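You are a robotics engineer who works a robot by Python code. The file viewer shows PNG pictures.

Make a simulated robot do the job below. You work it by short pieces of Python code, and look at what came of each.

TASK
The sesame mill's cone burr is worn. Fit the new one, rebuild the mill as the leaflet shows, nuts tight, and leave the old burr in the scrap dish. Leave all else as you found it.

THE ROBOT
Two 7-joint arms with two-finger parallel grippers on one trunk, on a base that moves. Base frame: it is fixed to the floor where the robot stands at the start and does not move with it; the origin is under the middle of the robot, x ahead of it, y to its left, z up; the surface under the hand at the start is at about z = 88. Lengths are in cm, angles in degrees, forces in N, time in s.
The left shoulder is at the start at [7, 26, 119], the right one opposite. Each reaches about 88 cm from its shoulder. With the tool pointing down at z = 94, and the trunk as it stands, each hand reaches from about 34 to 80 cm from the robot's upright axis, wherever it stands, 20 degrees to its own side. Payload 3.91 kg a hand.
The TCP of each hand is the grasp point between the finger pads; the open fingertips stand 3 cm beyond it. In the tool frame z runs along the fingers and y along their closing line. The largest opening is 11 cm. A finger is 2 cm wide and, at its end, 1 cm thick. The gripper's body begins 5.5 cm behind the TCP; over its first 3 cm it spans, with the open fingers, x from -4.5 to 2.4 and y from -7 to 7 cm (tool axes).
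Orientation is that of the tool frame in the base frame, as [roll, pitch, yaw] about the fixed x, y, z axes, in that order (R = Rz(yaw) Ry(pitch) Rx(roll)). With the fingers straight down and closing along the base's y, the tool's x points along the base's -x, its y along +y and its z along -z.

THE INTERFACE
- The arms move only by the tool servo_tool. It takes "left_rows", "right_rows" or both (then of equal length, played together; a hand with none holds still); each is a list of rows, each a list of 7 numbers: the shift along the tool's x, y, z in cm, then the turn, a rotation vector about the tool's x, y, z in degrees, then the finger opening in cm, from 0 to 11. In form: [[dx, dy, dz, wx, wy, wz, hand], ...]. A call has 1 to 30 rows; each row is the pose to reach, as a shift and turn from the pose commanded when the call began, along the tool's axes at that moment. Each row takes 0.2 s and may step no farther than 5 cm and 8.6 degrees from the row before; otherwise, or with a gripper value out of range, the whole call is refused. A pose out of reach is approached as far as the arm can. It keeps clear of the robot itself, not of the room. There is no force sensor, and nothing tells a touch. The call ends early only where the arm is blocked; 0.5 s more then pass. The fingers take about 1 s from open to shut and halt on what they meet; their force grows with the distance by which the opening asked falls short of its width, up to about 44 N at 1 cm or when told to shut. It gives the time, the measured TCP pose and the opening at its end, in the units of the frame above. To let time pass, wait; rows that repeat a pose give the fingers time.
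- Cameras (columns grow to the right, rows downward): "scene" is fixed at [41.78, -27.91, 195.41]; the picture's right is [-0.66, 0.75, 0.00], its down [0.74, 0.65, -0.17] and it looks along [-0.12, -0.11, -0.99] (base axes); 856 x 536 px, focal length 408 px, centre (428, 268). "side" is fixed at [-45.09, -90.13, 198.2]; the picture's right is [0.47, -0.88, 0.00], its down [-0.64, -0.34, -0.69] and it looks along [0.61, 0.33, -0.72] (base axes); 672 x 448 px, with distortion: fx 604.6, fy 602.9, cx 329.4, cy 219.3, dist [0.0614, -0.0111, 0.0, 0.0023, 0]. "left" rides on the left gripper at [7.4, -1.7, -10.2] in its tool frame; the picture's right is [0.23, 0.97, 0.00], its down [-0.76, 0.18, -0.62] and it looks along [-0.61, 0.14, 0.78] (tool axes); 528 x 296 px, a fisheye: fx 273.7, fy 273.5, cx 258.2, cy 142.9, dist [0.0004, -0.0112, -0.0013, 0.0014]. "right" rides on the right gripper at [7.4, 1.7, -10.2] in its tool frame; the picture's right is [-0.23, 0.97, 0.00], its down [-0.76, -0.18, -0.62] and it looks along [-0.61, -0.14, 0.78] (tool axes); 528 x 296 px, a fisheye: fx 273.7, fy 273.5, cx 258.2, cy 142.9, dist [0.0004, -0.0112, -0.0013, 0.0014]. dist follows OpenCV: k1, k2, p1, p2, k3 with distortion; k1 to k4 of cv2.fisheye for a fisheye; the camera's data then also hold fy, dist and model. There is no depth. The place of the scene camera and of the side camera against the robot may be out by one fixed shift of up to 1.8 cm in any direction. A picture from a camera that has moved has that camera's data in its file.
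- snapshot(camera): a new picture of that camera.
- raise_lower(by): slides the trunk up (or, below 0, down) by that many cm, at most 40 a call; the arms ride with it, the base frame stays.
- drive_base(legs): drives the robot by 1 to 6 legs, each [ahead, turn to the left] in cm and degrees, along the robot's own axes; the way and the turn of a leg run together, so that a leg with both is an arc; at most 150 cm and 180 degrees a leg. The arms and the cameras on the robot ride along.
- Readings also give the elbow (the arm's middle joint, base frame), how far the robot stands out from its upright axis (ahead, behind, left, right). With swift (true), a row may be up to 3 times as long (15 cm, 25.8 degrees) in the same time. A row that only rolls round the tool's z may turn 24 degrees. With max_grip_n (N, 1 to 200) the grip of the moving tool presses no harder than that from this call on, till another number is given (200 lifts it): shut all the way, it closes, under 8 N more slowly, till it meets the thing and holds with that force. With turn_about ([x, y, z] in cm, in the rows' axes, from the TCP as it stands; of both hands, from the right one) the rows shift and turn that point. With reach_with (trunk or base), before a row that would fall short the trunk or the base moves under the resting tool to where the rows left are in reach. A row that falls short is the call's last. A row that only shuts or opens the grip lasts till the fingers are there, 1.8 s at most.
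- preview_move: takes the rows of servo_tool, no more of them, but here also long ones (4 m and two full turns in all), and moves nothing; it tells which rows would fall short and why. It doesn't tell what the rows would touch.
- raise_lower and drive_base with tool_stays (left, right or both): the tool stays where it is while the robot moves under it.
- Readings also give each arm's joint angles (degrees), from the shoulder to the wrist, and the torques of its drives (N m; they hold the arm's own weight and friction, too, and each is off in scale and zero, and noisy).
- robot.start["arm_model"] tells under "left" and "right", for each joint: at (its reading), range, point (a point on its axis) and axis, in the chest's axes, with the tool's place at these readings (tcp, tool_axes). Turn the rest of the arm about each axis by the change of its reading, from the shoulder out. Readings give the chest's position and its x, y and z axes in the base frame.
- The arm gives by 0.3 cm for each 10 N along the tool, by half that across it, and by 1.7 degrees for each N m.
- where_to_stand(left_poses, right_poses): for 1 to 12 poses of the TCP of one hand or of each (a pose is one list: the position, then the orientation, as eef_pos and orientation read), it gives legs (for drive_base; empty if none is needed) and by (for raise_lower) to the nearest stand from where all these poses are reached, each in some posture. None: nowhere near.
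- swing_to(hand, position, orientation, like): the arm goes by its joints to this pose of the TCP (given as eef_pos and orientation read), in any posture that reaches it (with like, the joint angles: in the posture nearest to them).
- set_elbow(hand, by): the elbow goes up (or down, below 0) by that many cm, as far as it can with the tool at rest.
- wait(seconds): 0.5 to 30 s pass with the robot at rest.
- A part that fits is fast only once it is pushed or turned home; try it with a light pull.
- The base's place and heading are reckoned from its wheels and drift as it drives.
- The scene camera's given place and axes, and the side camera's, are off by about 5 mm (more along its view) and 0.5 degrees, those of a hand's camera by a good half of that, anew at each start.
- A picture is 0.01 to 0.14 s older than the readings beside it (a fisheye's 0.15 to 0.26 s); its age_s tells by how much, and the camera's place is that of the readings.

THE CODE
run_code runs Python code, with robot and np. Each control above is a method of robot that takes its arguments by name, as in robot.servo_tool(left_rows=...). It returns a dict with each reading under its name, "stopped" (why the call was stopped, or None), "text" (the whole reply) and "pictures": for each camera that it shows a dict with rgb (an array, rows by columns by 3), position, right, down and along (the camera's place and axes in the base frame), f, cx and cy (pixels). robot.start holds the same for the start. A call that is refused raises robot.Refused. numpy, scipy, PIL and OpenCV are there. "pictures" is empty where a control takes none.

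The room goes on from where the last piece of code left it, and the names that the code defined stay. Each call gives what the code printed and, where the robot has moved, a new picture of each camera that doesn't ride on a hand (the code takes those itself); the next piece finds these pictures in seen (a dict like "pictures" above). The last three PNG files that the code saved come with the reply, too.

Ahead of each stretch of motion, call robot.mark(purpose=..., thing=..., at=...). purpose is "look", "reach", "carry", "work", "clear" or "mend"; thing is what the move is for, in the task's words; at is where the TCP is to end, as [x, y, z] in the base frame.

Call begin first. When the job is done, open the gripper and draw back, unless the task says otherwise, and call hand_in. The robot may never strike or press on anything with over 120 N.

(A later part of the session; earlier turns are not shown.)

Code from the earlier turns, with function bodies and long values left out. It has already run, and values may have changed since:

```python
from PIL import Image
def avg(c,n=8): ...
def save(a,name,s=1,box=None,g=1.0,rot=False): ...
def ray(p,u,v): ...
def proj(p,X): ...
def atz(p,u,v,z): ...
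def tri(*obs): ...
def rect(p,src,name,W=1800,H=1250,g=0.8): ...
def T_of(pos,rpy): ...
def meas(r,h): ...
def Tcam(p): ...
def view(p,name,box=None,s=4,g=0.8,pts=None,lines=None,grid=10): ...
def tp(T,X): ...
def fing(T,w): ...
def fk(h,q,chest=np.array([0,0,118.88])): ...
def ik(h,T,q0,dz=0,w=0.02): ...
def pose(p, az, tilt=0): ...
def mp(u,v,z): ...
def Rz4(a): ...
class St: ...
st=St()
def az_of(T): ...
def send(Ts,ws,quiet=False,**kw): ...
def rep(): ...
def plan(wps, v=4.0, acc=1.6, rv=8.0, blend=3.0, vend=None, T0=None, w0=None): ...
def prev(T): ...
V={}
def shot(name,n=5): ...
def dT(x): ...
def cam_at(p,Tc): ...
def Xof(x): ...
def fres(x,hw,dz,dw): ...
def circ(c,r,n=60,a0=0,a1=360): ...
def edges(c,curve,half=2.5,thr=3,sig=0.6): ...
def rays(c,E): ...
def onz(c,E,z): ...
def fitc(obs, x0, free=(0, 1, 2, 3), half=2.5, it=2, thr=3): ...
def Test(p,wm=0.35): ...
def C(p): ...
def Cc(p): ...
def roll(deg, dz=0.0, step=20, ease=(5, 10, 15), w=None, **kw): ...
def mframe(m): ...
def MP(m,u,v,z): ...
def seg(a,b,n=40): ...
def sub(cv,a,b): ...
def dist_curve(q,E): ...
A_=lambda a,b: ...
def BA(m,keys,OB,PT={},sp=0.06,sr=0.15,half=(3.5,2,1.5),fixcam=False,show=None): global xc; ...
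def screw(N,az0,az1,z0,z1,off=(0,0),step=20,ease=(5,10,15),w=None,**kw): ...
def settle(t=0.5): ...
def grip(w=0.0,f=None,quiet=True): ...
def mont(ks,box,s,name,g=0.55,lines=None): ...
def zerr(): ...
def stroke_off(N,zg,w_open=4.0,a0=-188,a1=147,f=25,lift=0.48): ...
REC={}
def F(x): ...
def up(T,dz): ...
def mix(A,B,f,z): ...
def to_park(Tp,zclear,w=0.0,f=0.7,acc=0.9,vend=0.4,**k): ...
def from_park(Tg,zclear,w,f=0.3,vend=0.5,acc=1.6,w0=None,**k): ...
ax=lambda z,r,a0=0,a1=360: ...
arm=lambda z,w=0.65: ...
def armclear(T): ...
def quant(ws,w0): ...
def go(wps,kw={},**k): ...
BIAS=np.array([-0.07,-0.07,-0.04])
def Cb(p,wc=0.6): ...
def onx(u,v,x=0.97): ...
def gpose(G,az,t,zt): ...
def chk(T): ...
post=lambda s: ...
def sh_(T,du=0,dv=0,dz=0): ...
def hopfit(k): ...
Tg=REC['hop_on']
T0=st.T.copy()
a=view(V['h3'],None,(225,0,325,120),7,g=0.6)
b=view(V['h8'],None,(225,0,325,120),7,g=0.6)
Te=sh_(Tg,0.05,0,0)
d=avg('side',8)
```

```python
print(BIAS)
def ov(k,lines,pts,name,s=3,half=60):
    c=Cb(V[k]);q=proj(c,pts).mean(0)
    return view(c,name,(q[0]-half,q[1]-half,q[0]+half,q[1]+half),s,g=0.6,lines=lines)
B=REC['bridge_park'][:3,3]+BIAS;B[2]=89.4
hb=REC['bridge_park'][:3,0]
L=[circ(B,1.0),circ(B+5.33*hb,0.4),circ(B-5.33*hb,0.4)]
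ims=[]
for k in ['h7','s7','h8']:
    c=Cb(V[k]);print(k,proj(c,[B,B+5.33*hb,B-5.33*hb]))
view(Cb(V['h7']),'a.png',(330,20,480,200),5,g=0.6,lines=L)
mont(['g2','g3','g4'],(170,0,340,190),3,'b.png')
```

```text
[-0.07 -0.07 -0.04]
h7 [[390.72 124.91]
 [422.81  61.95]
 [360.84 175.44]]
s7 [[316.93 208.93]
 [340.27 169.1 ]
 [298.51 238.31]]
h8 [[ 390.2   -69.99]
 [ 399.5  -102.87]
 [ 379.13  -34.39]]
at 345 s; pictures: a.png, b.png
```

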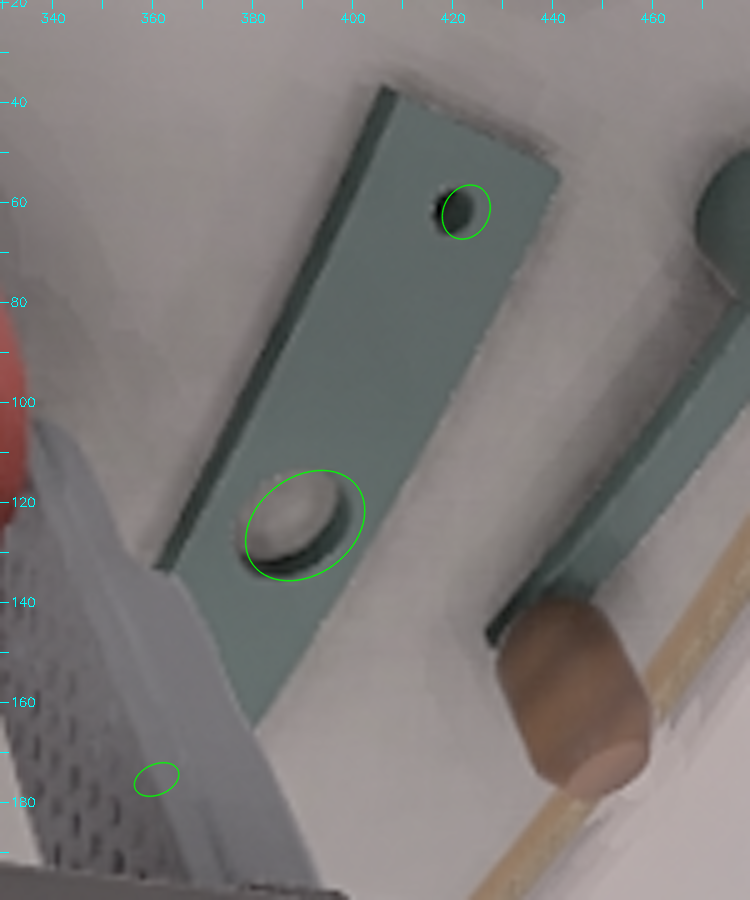

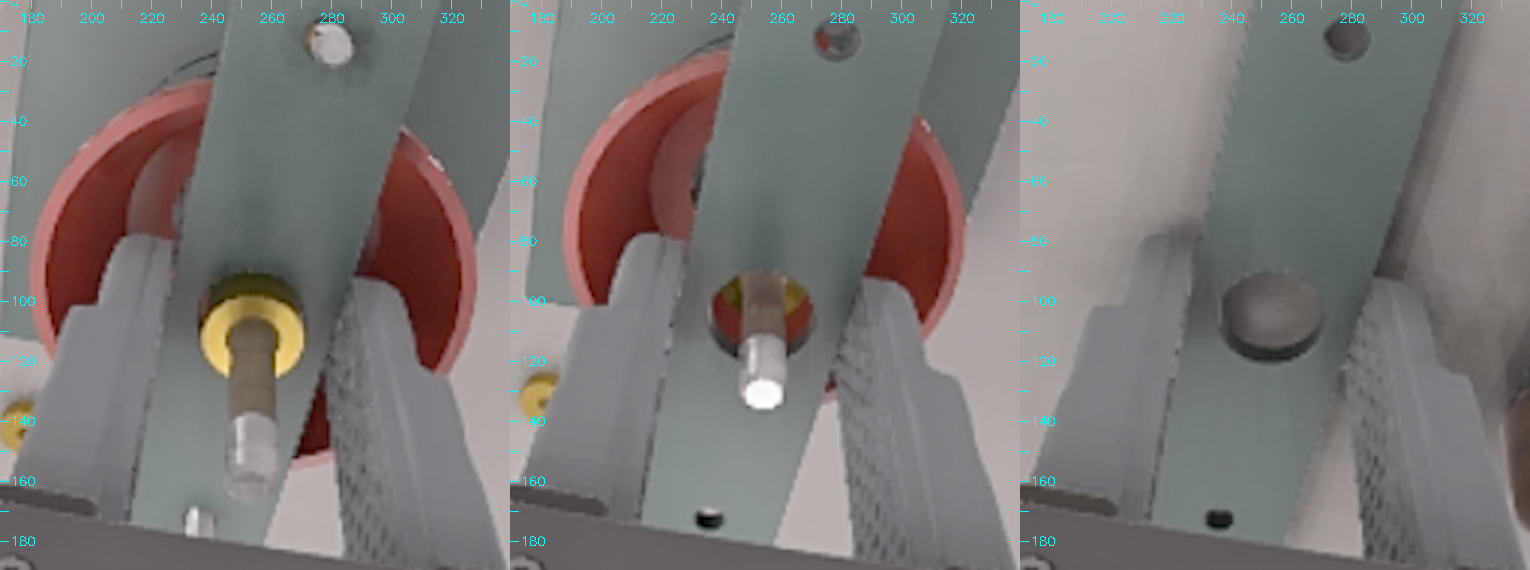

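```python
T0=st.T.copy();A=up(T0,9)
robot.mark(purpose='clear',thing='red hopper',at=[float(x) for x in A[:3,3]])
grip(10)
shot('h11')
Tp=sh_(REC['bridge_park'],-0.12,0,0.03)
robot.mark(purpose='reach',thing='bridge',at=[float(x) for x in Tp[:3,3]])
go([(A,10),(mix(A,Tp,0.7,113),6),(up(Tp,8),4.5),(Tp,4.5)],blend=2,acc=1.2,vend=0.2)
shot('g5')
mont(['g4','g5'],(170,0,340,190),4.5,'a.png')
d=avg('side',8);view(d,'c.png',(185,85,275,175),10,g=0.6);
```

```text
h11 camTCP-cmd [-0.05 -0.03  0.02] rot [-0.18  0.17  0.06]
t 350.6 cmd [67.86  3.6  91.85] az 72.2 err [-0.01  0.16 -0.09] rot [-0.  -0.   0.4] w 4.45 q [105.5, 26.0, -126.1, 77.9, -64.0, 19.5, 56.4] tq [23.15, -1.49, 6.34, -3.63, 0.02, 0.03, -0.2]
g5 camTCP-cmd [-0.08  0.13  0.09] rot [-0.09 -0.06  0.21]
at 351 s; pictures: scene, side, a.png, c.png
```

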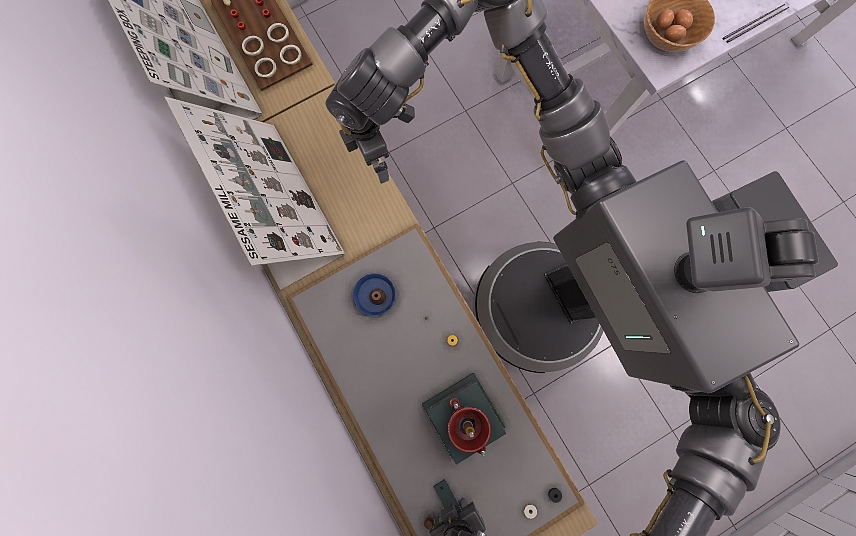

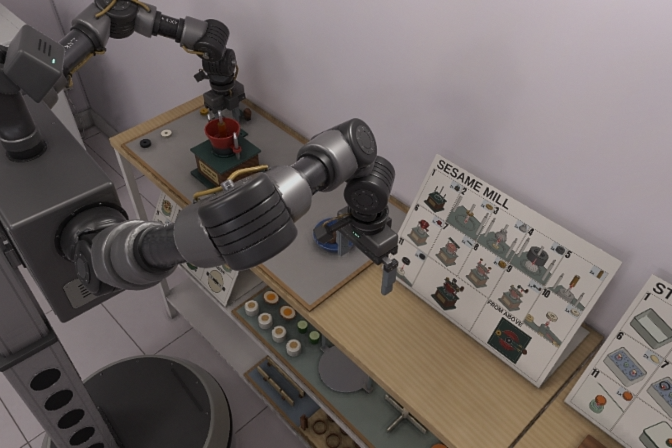

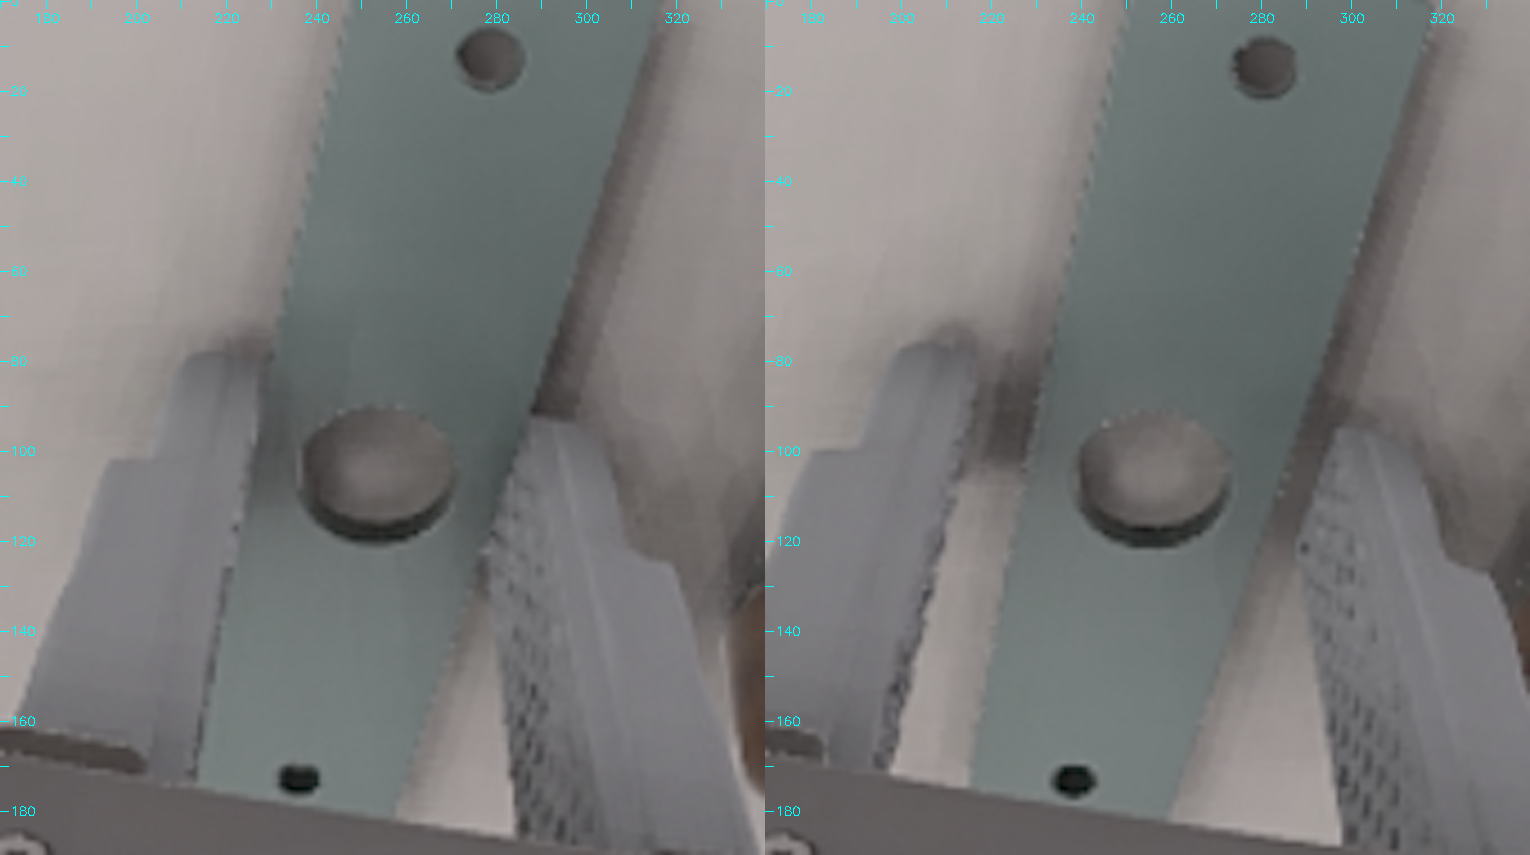

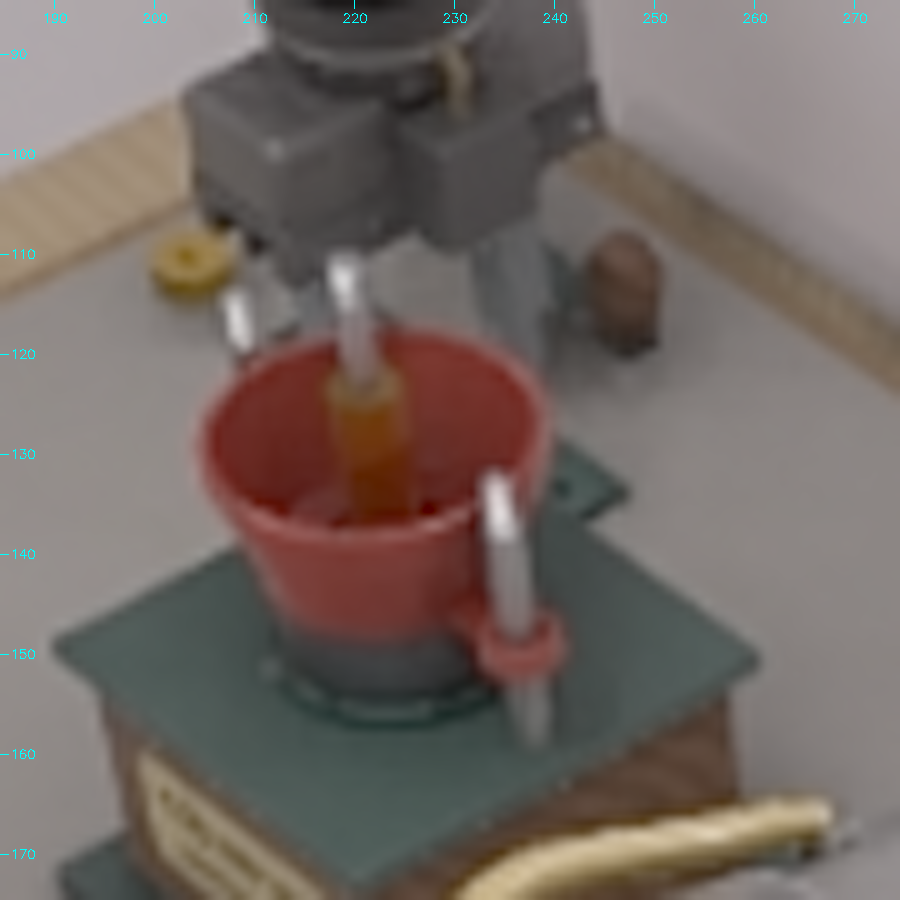

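```python
grip(0,25,quiet=False)
shot('g6')
def brfit(k,z=2.48):
    c=Cc(V[k]);T=V[k]['Tcmd'];f=lambda x:(np.linalg.inv(T)@np.r_[x[:3],1])[:3]
    o=[]
    for x,r in ((5.33,0.37),(0,1.0),(-5.33,0.37)):
        P=(T@np.array([x,0,z,1]))[:3]
        a,n,res=fitc([(c,[(0,360)])],[*P,r],free=(0,1,3),half=3);o.append(np.r_[f(a)[:2],a[3],res])
    print(k,*o);return o
for k in ['g2','g3','g4','g6']: brfit(k)
mont(['g3','g6'],(170,0,340,190),4.5,'a.png')
```

```text
t 351.8 cmd [67.86  3.6  91.85] az 72.2 err [ 0.02  0.14 -0.09] rot [-0.  -0.   0.4] w 3.18 q [105.5, 26.0, -126.2, 77.7, -64.0, 19.5, 56.3] tq [22.93, -0.99, 6.57, -3.03, 0.27, -0.13, -0.11]
g6 camTCP-cmd [-0.05  0.12  0.1 ] rot [-0.08 -0.03  0.19]
g2 [5.2  0.08 0.33 0.02] [0.06 0.01 0.9  0.02] [-5.5  -0.06  0.4   0.03]
g3 [5.25 0.   0.36 0.01] [-0.05 -0.03  0.98  0.02] [-5.39 -0.04  0.28  0.03]
g4 [5.25 0.   0.36 0.01] [-0.05 -0.03  0.98  0.01] [-5.34 -0.05  0.32  0.01]
g6 [ 5.17 -0.01  0.36  0.  ] [-0.13 -0.02  0.98  0.01] [-5.44 -0.03  0.32  0.01]
at 352 s; pictures: scene, side, a.png
```

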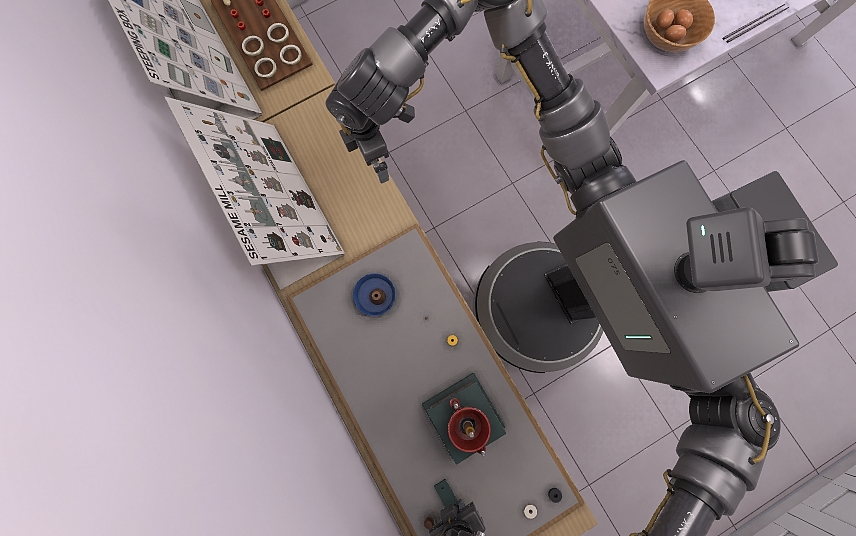

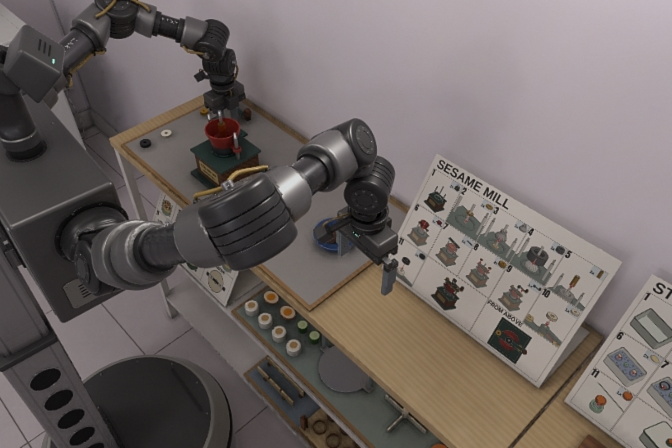

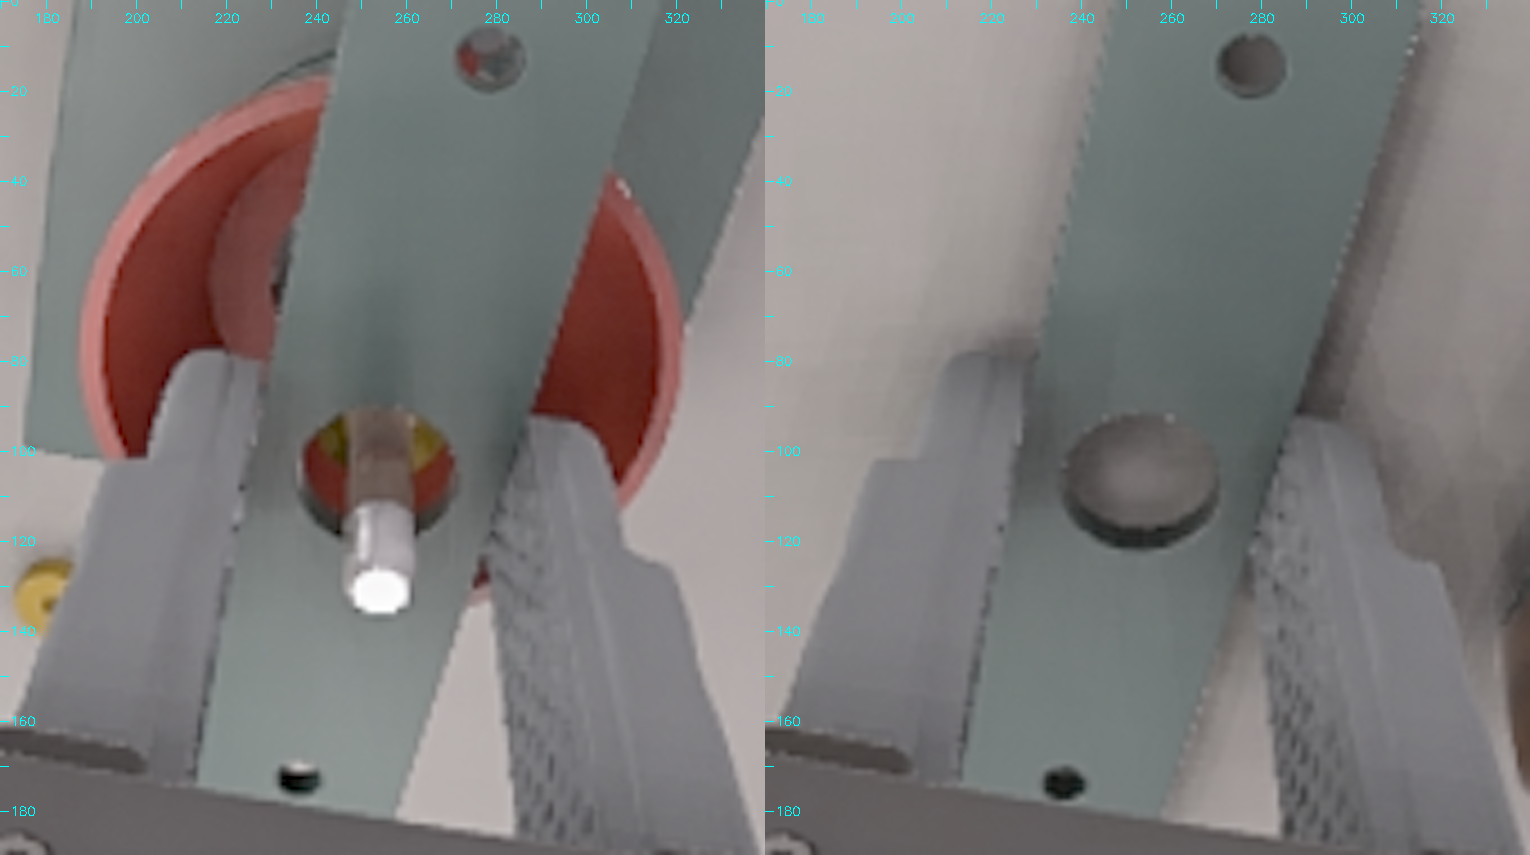

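```python
Tg=REC['bridge_on']@dT([0.08,0,0,0,0,0])
robot.mark(purpose='carry',thing='bridge',at=[float(x) for x in Tg[:3,3]])
T0=st.T.copy()
go([(up(T0,14),0),(mix(T0,Tg,0.25,115.5),0),(up(Tg,9.2),0),(up(Tg,2.2),0)],blend=2,acc=1.0,vend=0.12)
shot('g7');brfit('g7')
mont(['g3','g7'],(200,0,310,190),6,'a.png')
d=avg('side',8);view(d,'c.png',(185,85,275,175),10,g=0.6);
```

```text
t 358.1 cmd [ 50.33  -8.5  109.98] az 72.2 err [ 0.05  0.03 -0.13] rot [-0.  -0.   0.4] w 3.18 q [128.9, 13.8, -115.4, 103.2, -66.6, 33.2, 92.3] tq [18.99, 1.66, 6.21, -4.72, 0.16, -0.08, -0.17]
g7 camTCP-cmd [-0.13 -0.01  0.1 ] rot [ 0.01 -0.02  0.21]
g7 [ 5.17 -0.02  0.36  0.01] [-0.14 -0.02  0.99  0.01] [-5.45 -0.03  0.32  0.01]
at 358 s; pictures: scene, side, a.png, c.png
```

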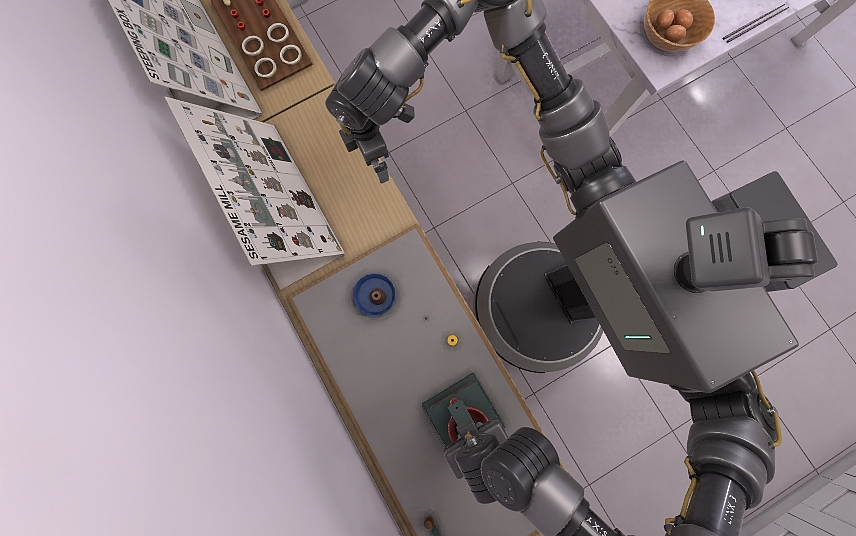

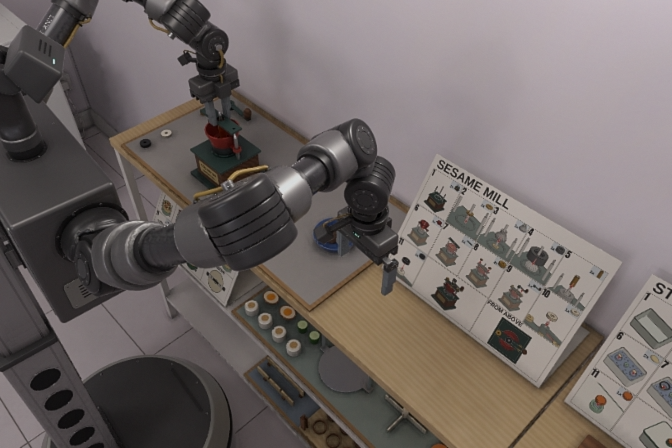

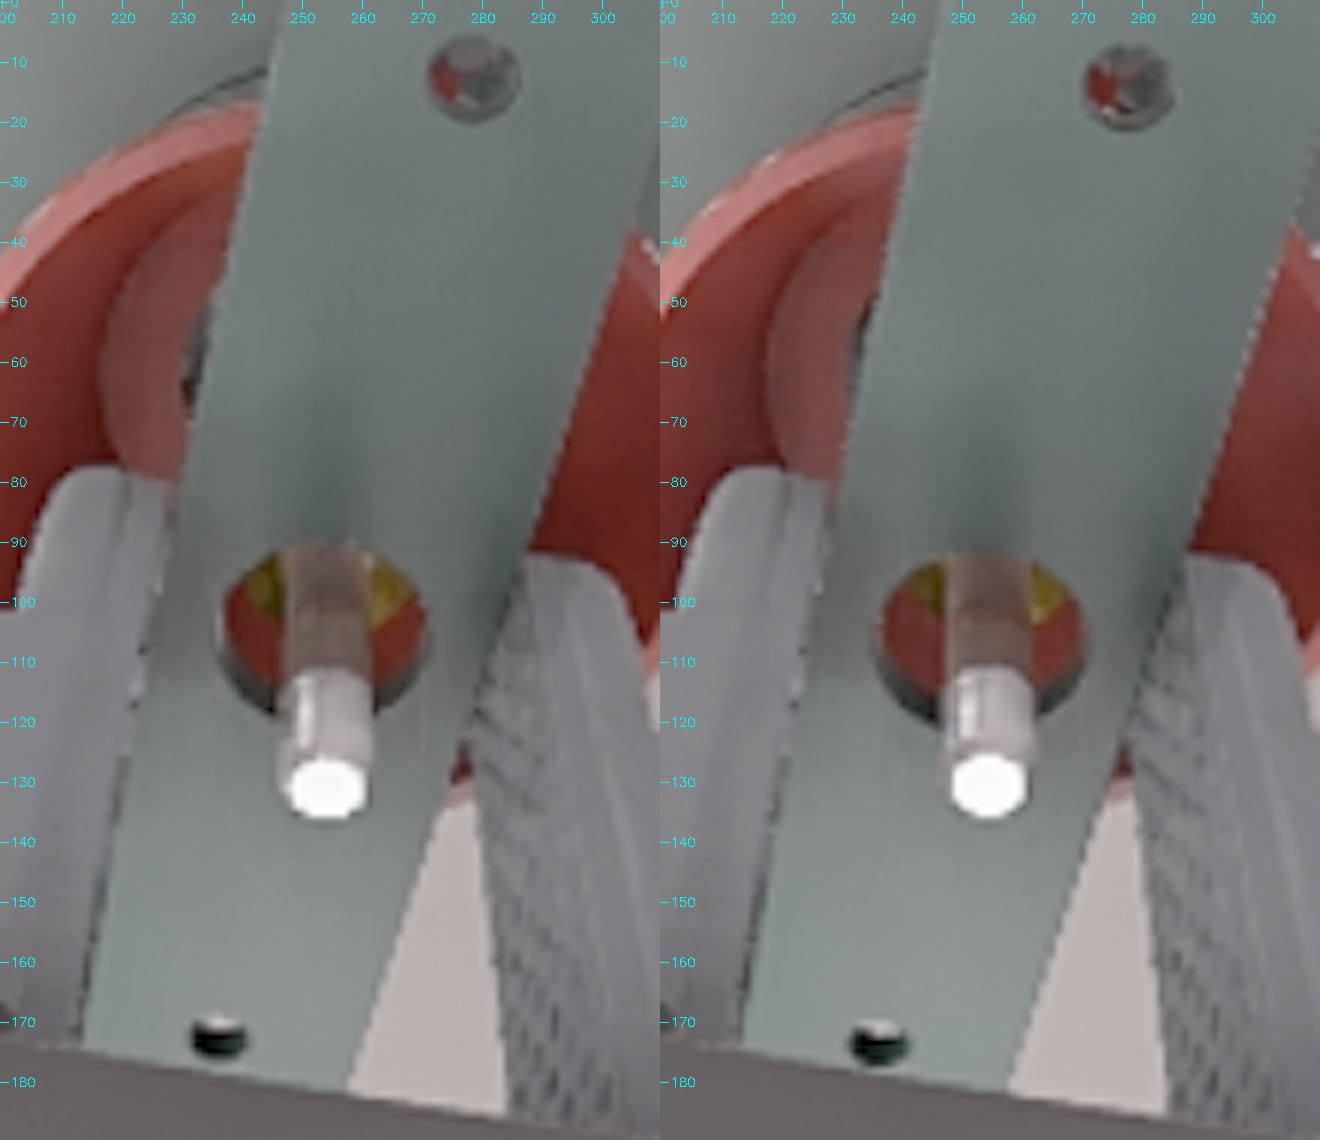

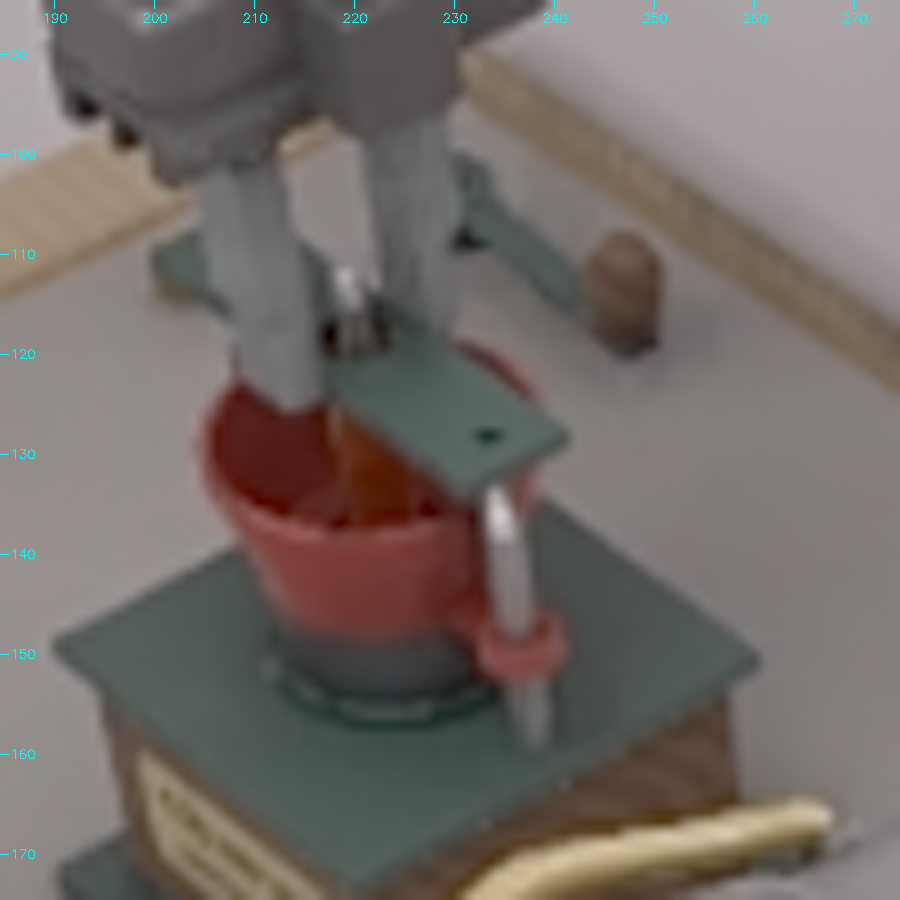

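```python
for k in ['g2','g3','g7']:
    c=Cc(V[k]);T=V[k]['Tcmd'];f=lambda x:(np.linalg.inv(T)@np.r_[x[:3],1])[:3]
    a,n,res=fitc([(c,[(0,360)])],[T[0,3]-0.02,T[1,3]-0.08,109.86,0.3],free=(0,1,3),half=2.5)
    b,n,res2=fitc([(c,[(72+50,72+130),(72+230,72+310)])],[T[0,3]-0.02,T[1,3]-0.08,104.36,4.35],free=(0,1,3),half=2.5)
    print(k,'tip',f(a),a[3].round(2),res,'rim',f(b),b[3].round(2),res2)
a=view(V['g3'],None,(262,0,294,28),24,g=0.7,grid=5);b=view(V['g7'],None,(262,0,294,28),24,g=0.7,grid=5)
Image.fromarray(np.hstack([a,b])).save('b.png')
```

```text
g2 tip [-0.05 -0.05 -2.08] 0.29 0.013 rim [-0.2   0.04  3.42] 4.41 0.007
g3 tip [-0.03  0.03  0.12] 0.3 0.006 rim [-0.14  0.04  5.62] 4.41 0.014
g7 tip [-0.    0.03  0.12] 0.3 0.006 rim [-0.11  0.07  5.62] 4.38 0.011
at 358 s; pictures: b.png
```

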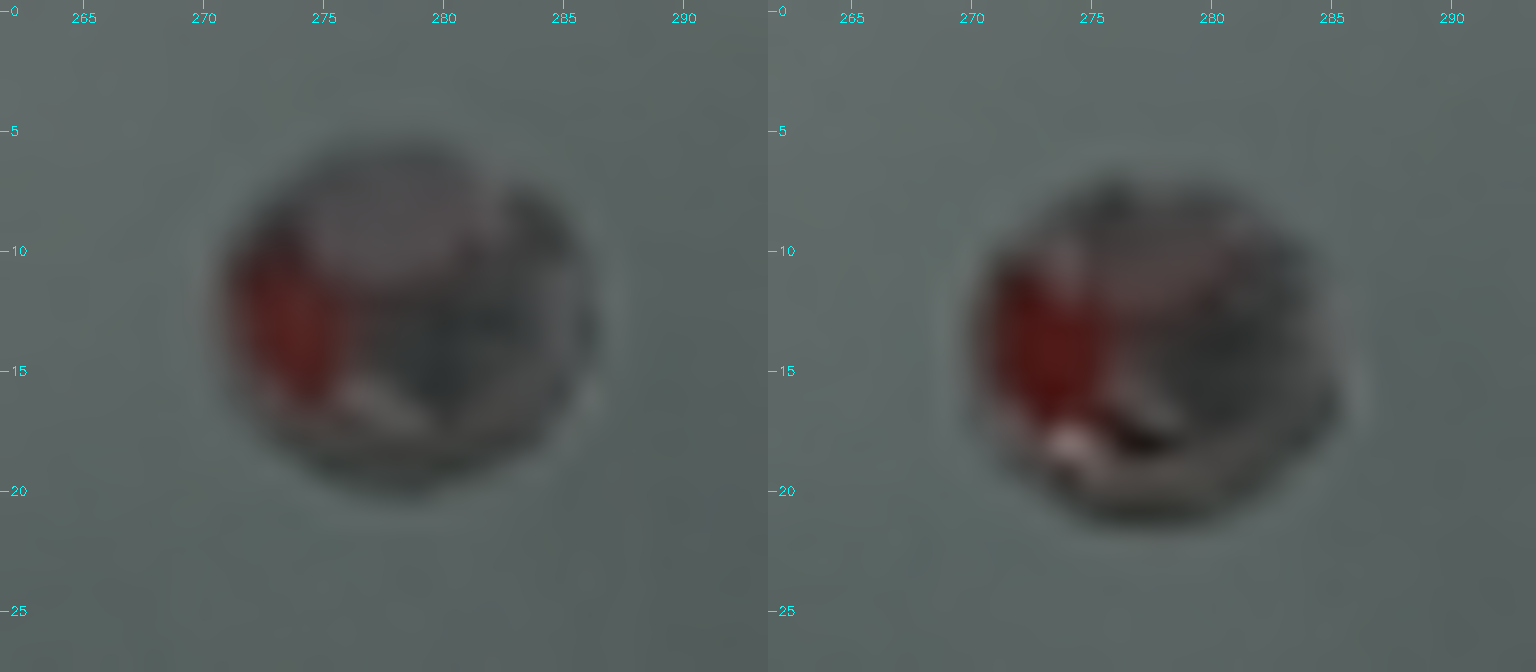

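```python
Te=Tg@dT([0.06,0.03,0,0,0,0])
go([(up(Te,1.85),0),(up(Te,0.8),0)],v=0.35,acc=0.2,vend=0.12,blend=0.15)
print('zerr',zerr());shot('g8');brfit('g8')
mont(['g7','g8'],(200,0,310,190),6,'a.png')
d=avg('side',8);view(d,'c.png',(185,85,275,175),10,g=0.6);
```

```text
t 359.8 cmd [ 50.37  -8.45 108.58] az 72.2 err [-0.09  0.02 -0.11] rot [-0.  -0.   0.4] w 3.18 q [127.7, 13.8, -116.4, 104.2, -65.0, 31.3, 93.3] tq [19.0, 1.65, 6.8, -4.65, 0.19, -0.07, -0.1]
zerr -0.012915887654131097
g8 camTCP-cmd [-0.12 -0.07 -0.02] rot [-0.02 -0.02  0.23]
g8 [5.25 0.01 0.29 0.02] [-0.07 -0.04  0.89  0.01] [-5.53 -0.01  0.21  0.01]
at 360 s; pictures: scene, side, a.png, c.png
```

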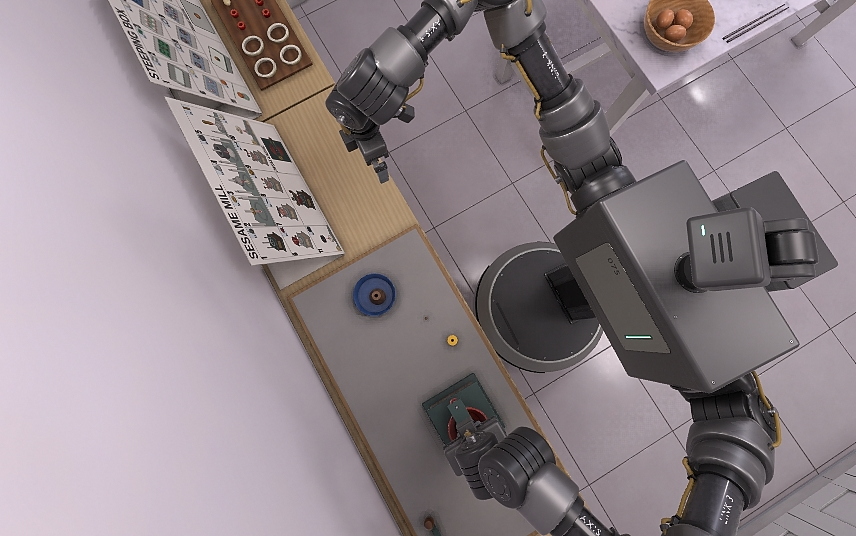

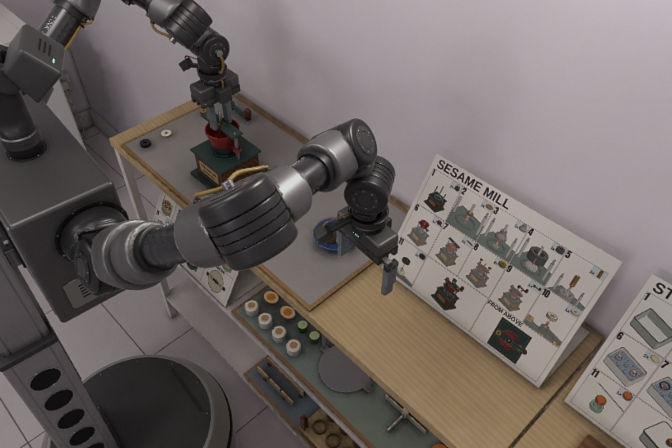

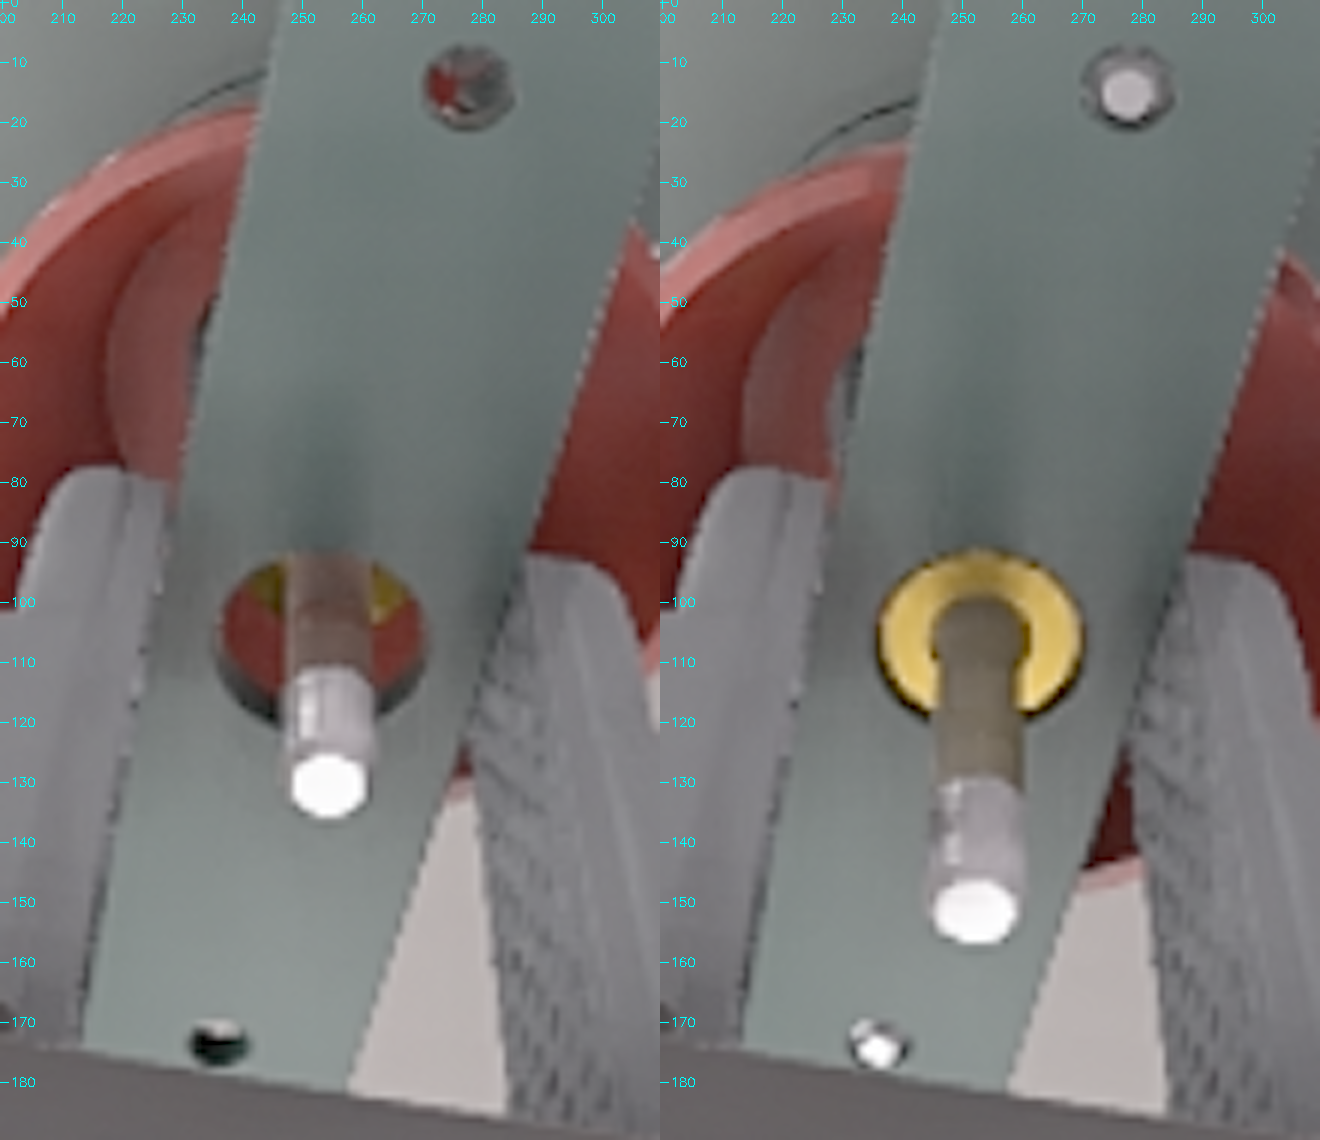

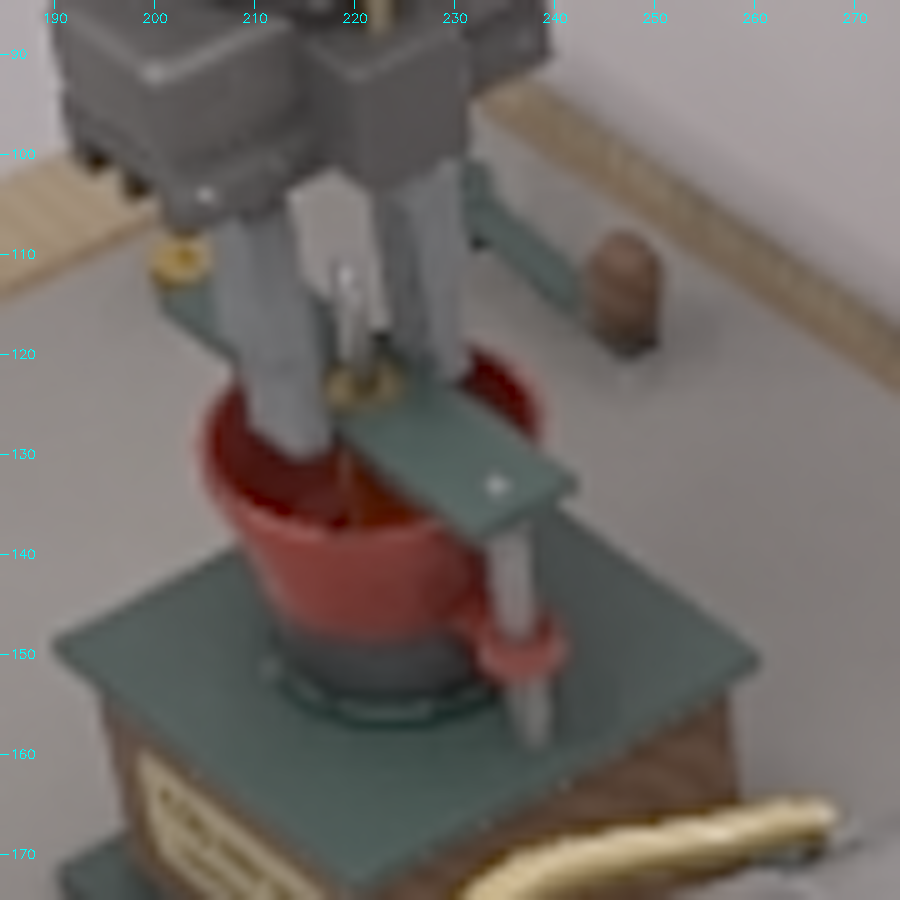

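```python
go([(up(Te,-0.05),0)],v=0.4,acc=0.25,vend=0.1)
print('zerr',zerr());shot('g9')
mont(['g2','g9'],(200,0,310,190),6,'a.png')
for k in ['nL_park','nL_on','nR_park','nR_on','top_park','top_on','wash_park','crank_park']: print(k,az_of(REC[k]),chk(REC[k]))
for k in ['n1','n2','n3','nl0','nl1','nl2','nl3','n4','r1','r2','r3','nr0','nr1','nr2','nr3','r4']: print(k,V[k]['Tcmd'][:3,3],round(az_of(V[k]['Tcmd'])),V[k]['w'])
mont(['n2','nl3','n4'],(200,50,310,160),4.5,'b.png')
```

```text
t 361.0 cmd [ 50.37  -8.45 107.73] az 72.2 err [0.14 0.08 0.05] rot [-0.  -0.   0.4] w 3.18 q [126.8, 13.8, -116.5, 104.6, -64.7, 30.2, 93.7] tq [19.5, 0.63, 6.19, -4.79, -0.08, 0.08, -0.15]
zerr 0.04026437445631359
g9 camTCP-cmd [-0.11  0.06 -0.07] rot [0.  0.  0.1]
nL_park 149.0 (array([ 118.,   24., -147.,  111.,  -56.,   -8., -172.]), np.float64(14.75))
nL_on 148.99999999999994 (array([ 147.,    7., -147.,  114.,  -29.,   33., -172.]), np.float64(3.64))
nR_park 119.99999999999999 (array([ 102.,  -10., -107.,   93.,  -71.,   11.,  155.]), np.float64(0.0))
nR_on 143.0 (array([ 124.,    7., -108.,   96.,  -73.,   32.,  164.]), np.float64(0.0))
top_park 147.0 (array([ 115.,   58., -126.,  133.,  -70.,   -0.,  150.]), np.float64(0.0))
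top_on 147.0 (array([ 130.,   14., -111.,  100.,  -74.,   36.,  164.]), np.float64(0.0))
wash_park 72.0 (array([ 111.,   53., -124.,  117.,  -70.,    4.,   66.]), np.float64(0.0))
crank_park 72.0 (array([ 100.,   18., -130.,   47.,  -74.,   24.,   34.]), np.float64(0.0))
n1 [ 52.01  -3.52 111.  ] 179 3.83
n2 [ 52.03  -3.51 108.6 ] 176 2.35
n3 [ 52.03  -3.51 108.95] 149 2.29
nl0 [ 52.03  -3.51 109.16] 149 2.3
nl1 [ 52.03  -3.51 109.26] 149 2.29
nl2 [ 52.03  -3.51 109.35] 149 2.31
nl3 [ 52.03  -3.51 109.45] 149 2.38
n4 [69.8  14.01 92.  ] 149 2.38
r1 [ 48.7  -13.66 111.  ] 175 3.77
r2 [ 48.68 -13.69 108.6 ] 169 2.39
r3 [ 48.68 -13.69 108.95] 143 2.39
nr0 [ 48.68 -13.69 108.99] 143 2.37
nr1 [ 48.68 -13.69 109.09] 143 2.31
nr2 [ 48.68 -13.69 109.35] 143 2.34
nr3 [ 48.68 -13.69 109.45] 143 2.39
r4 [ 38.45 -22.59  92.05] 120 2.38
at 361 s; pictures: scene, side, a.png, b.png
```

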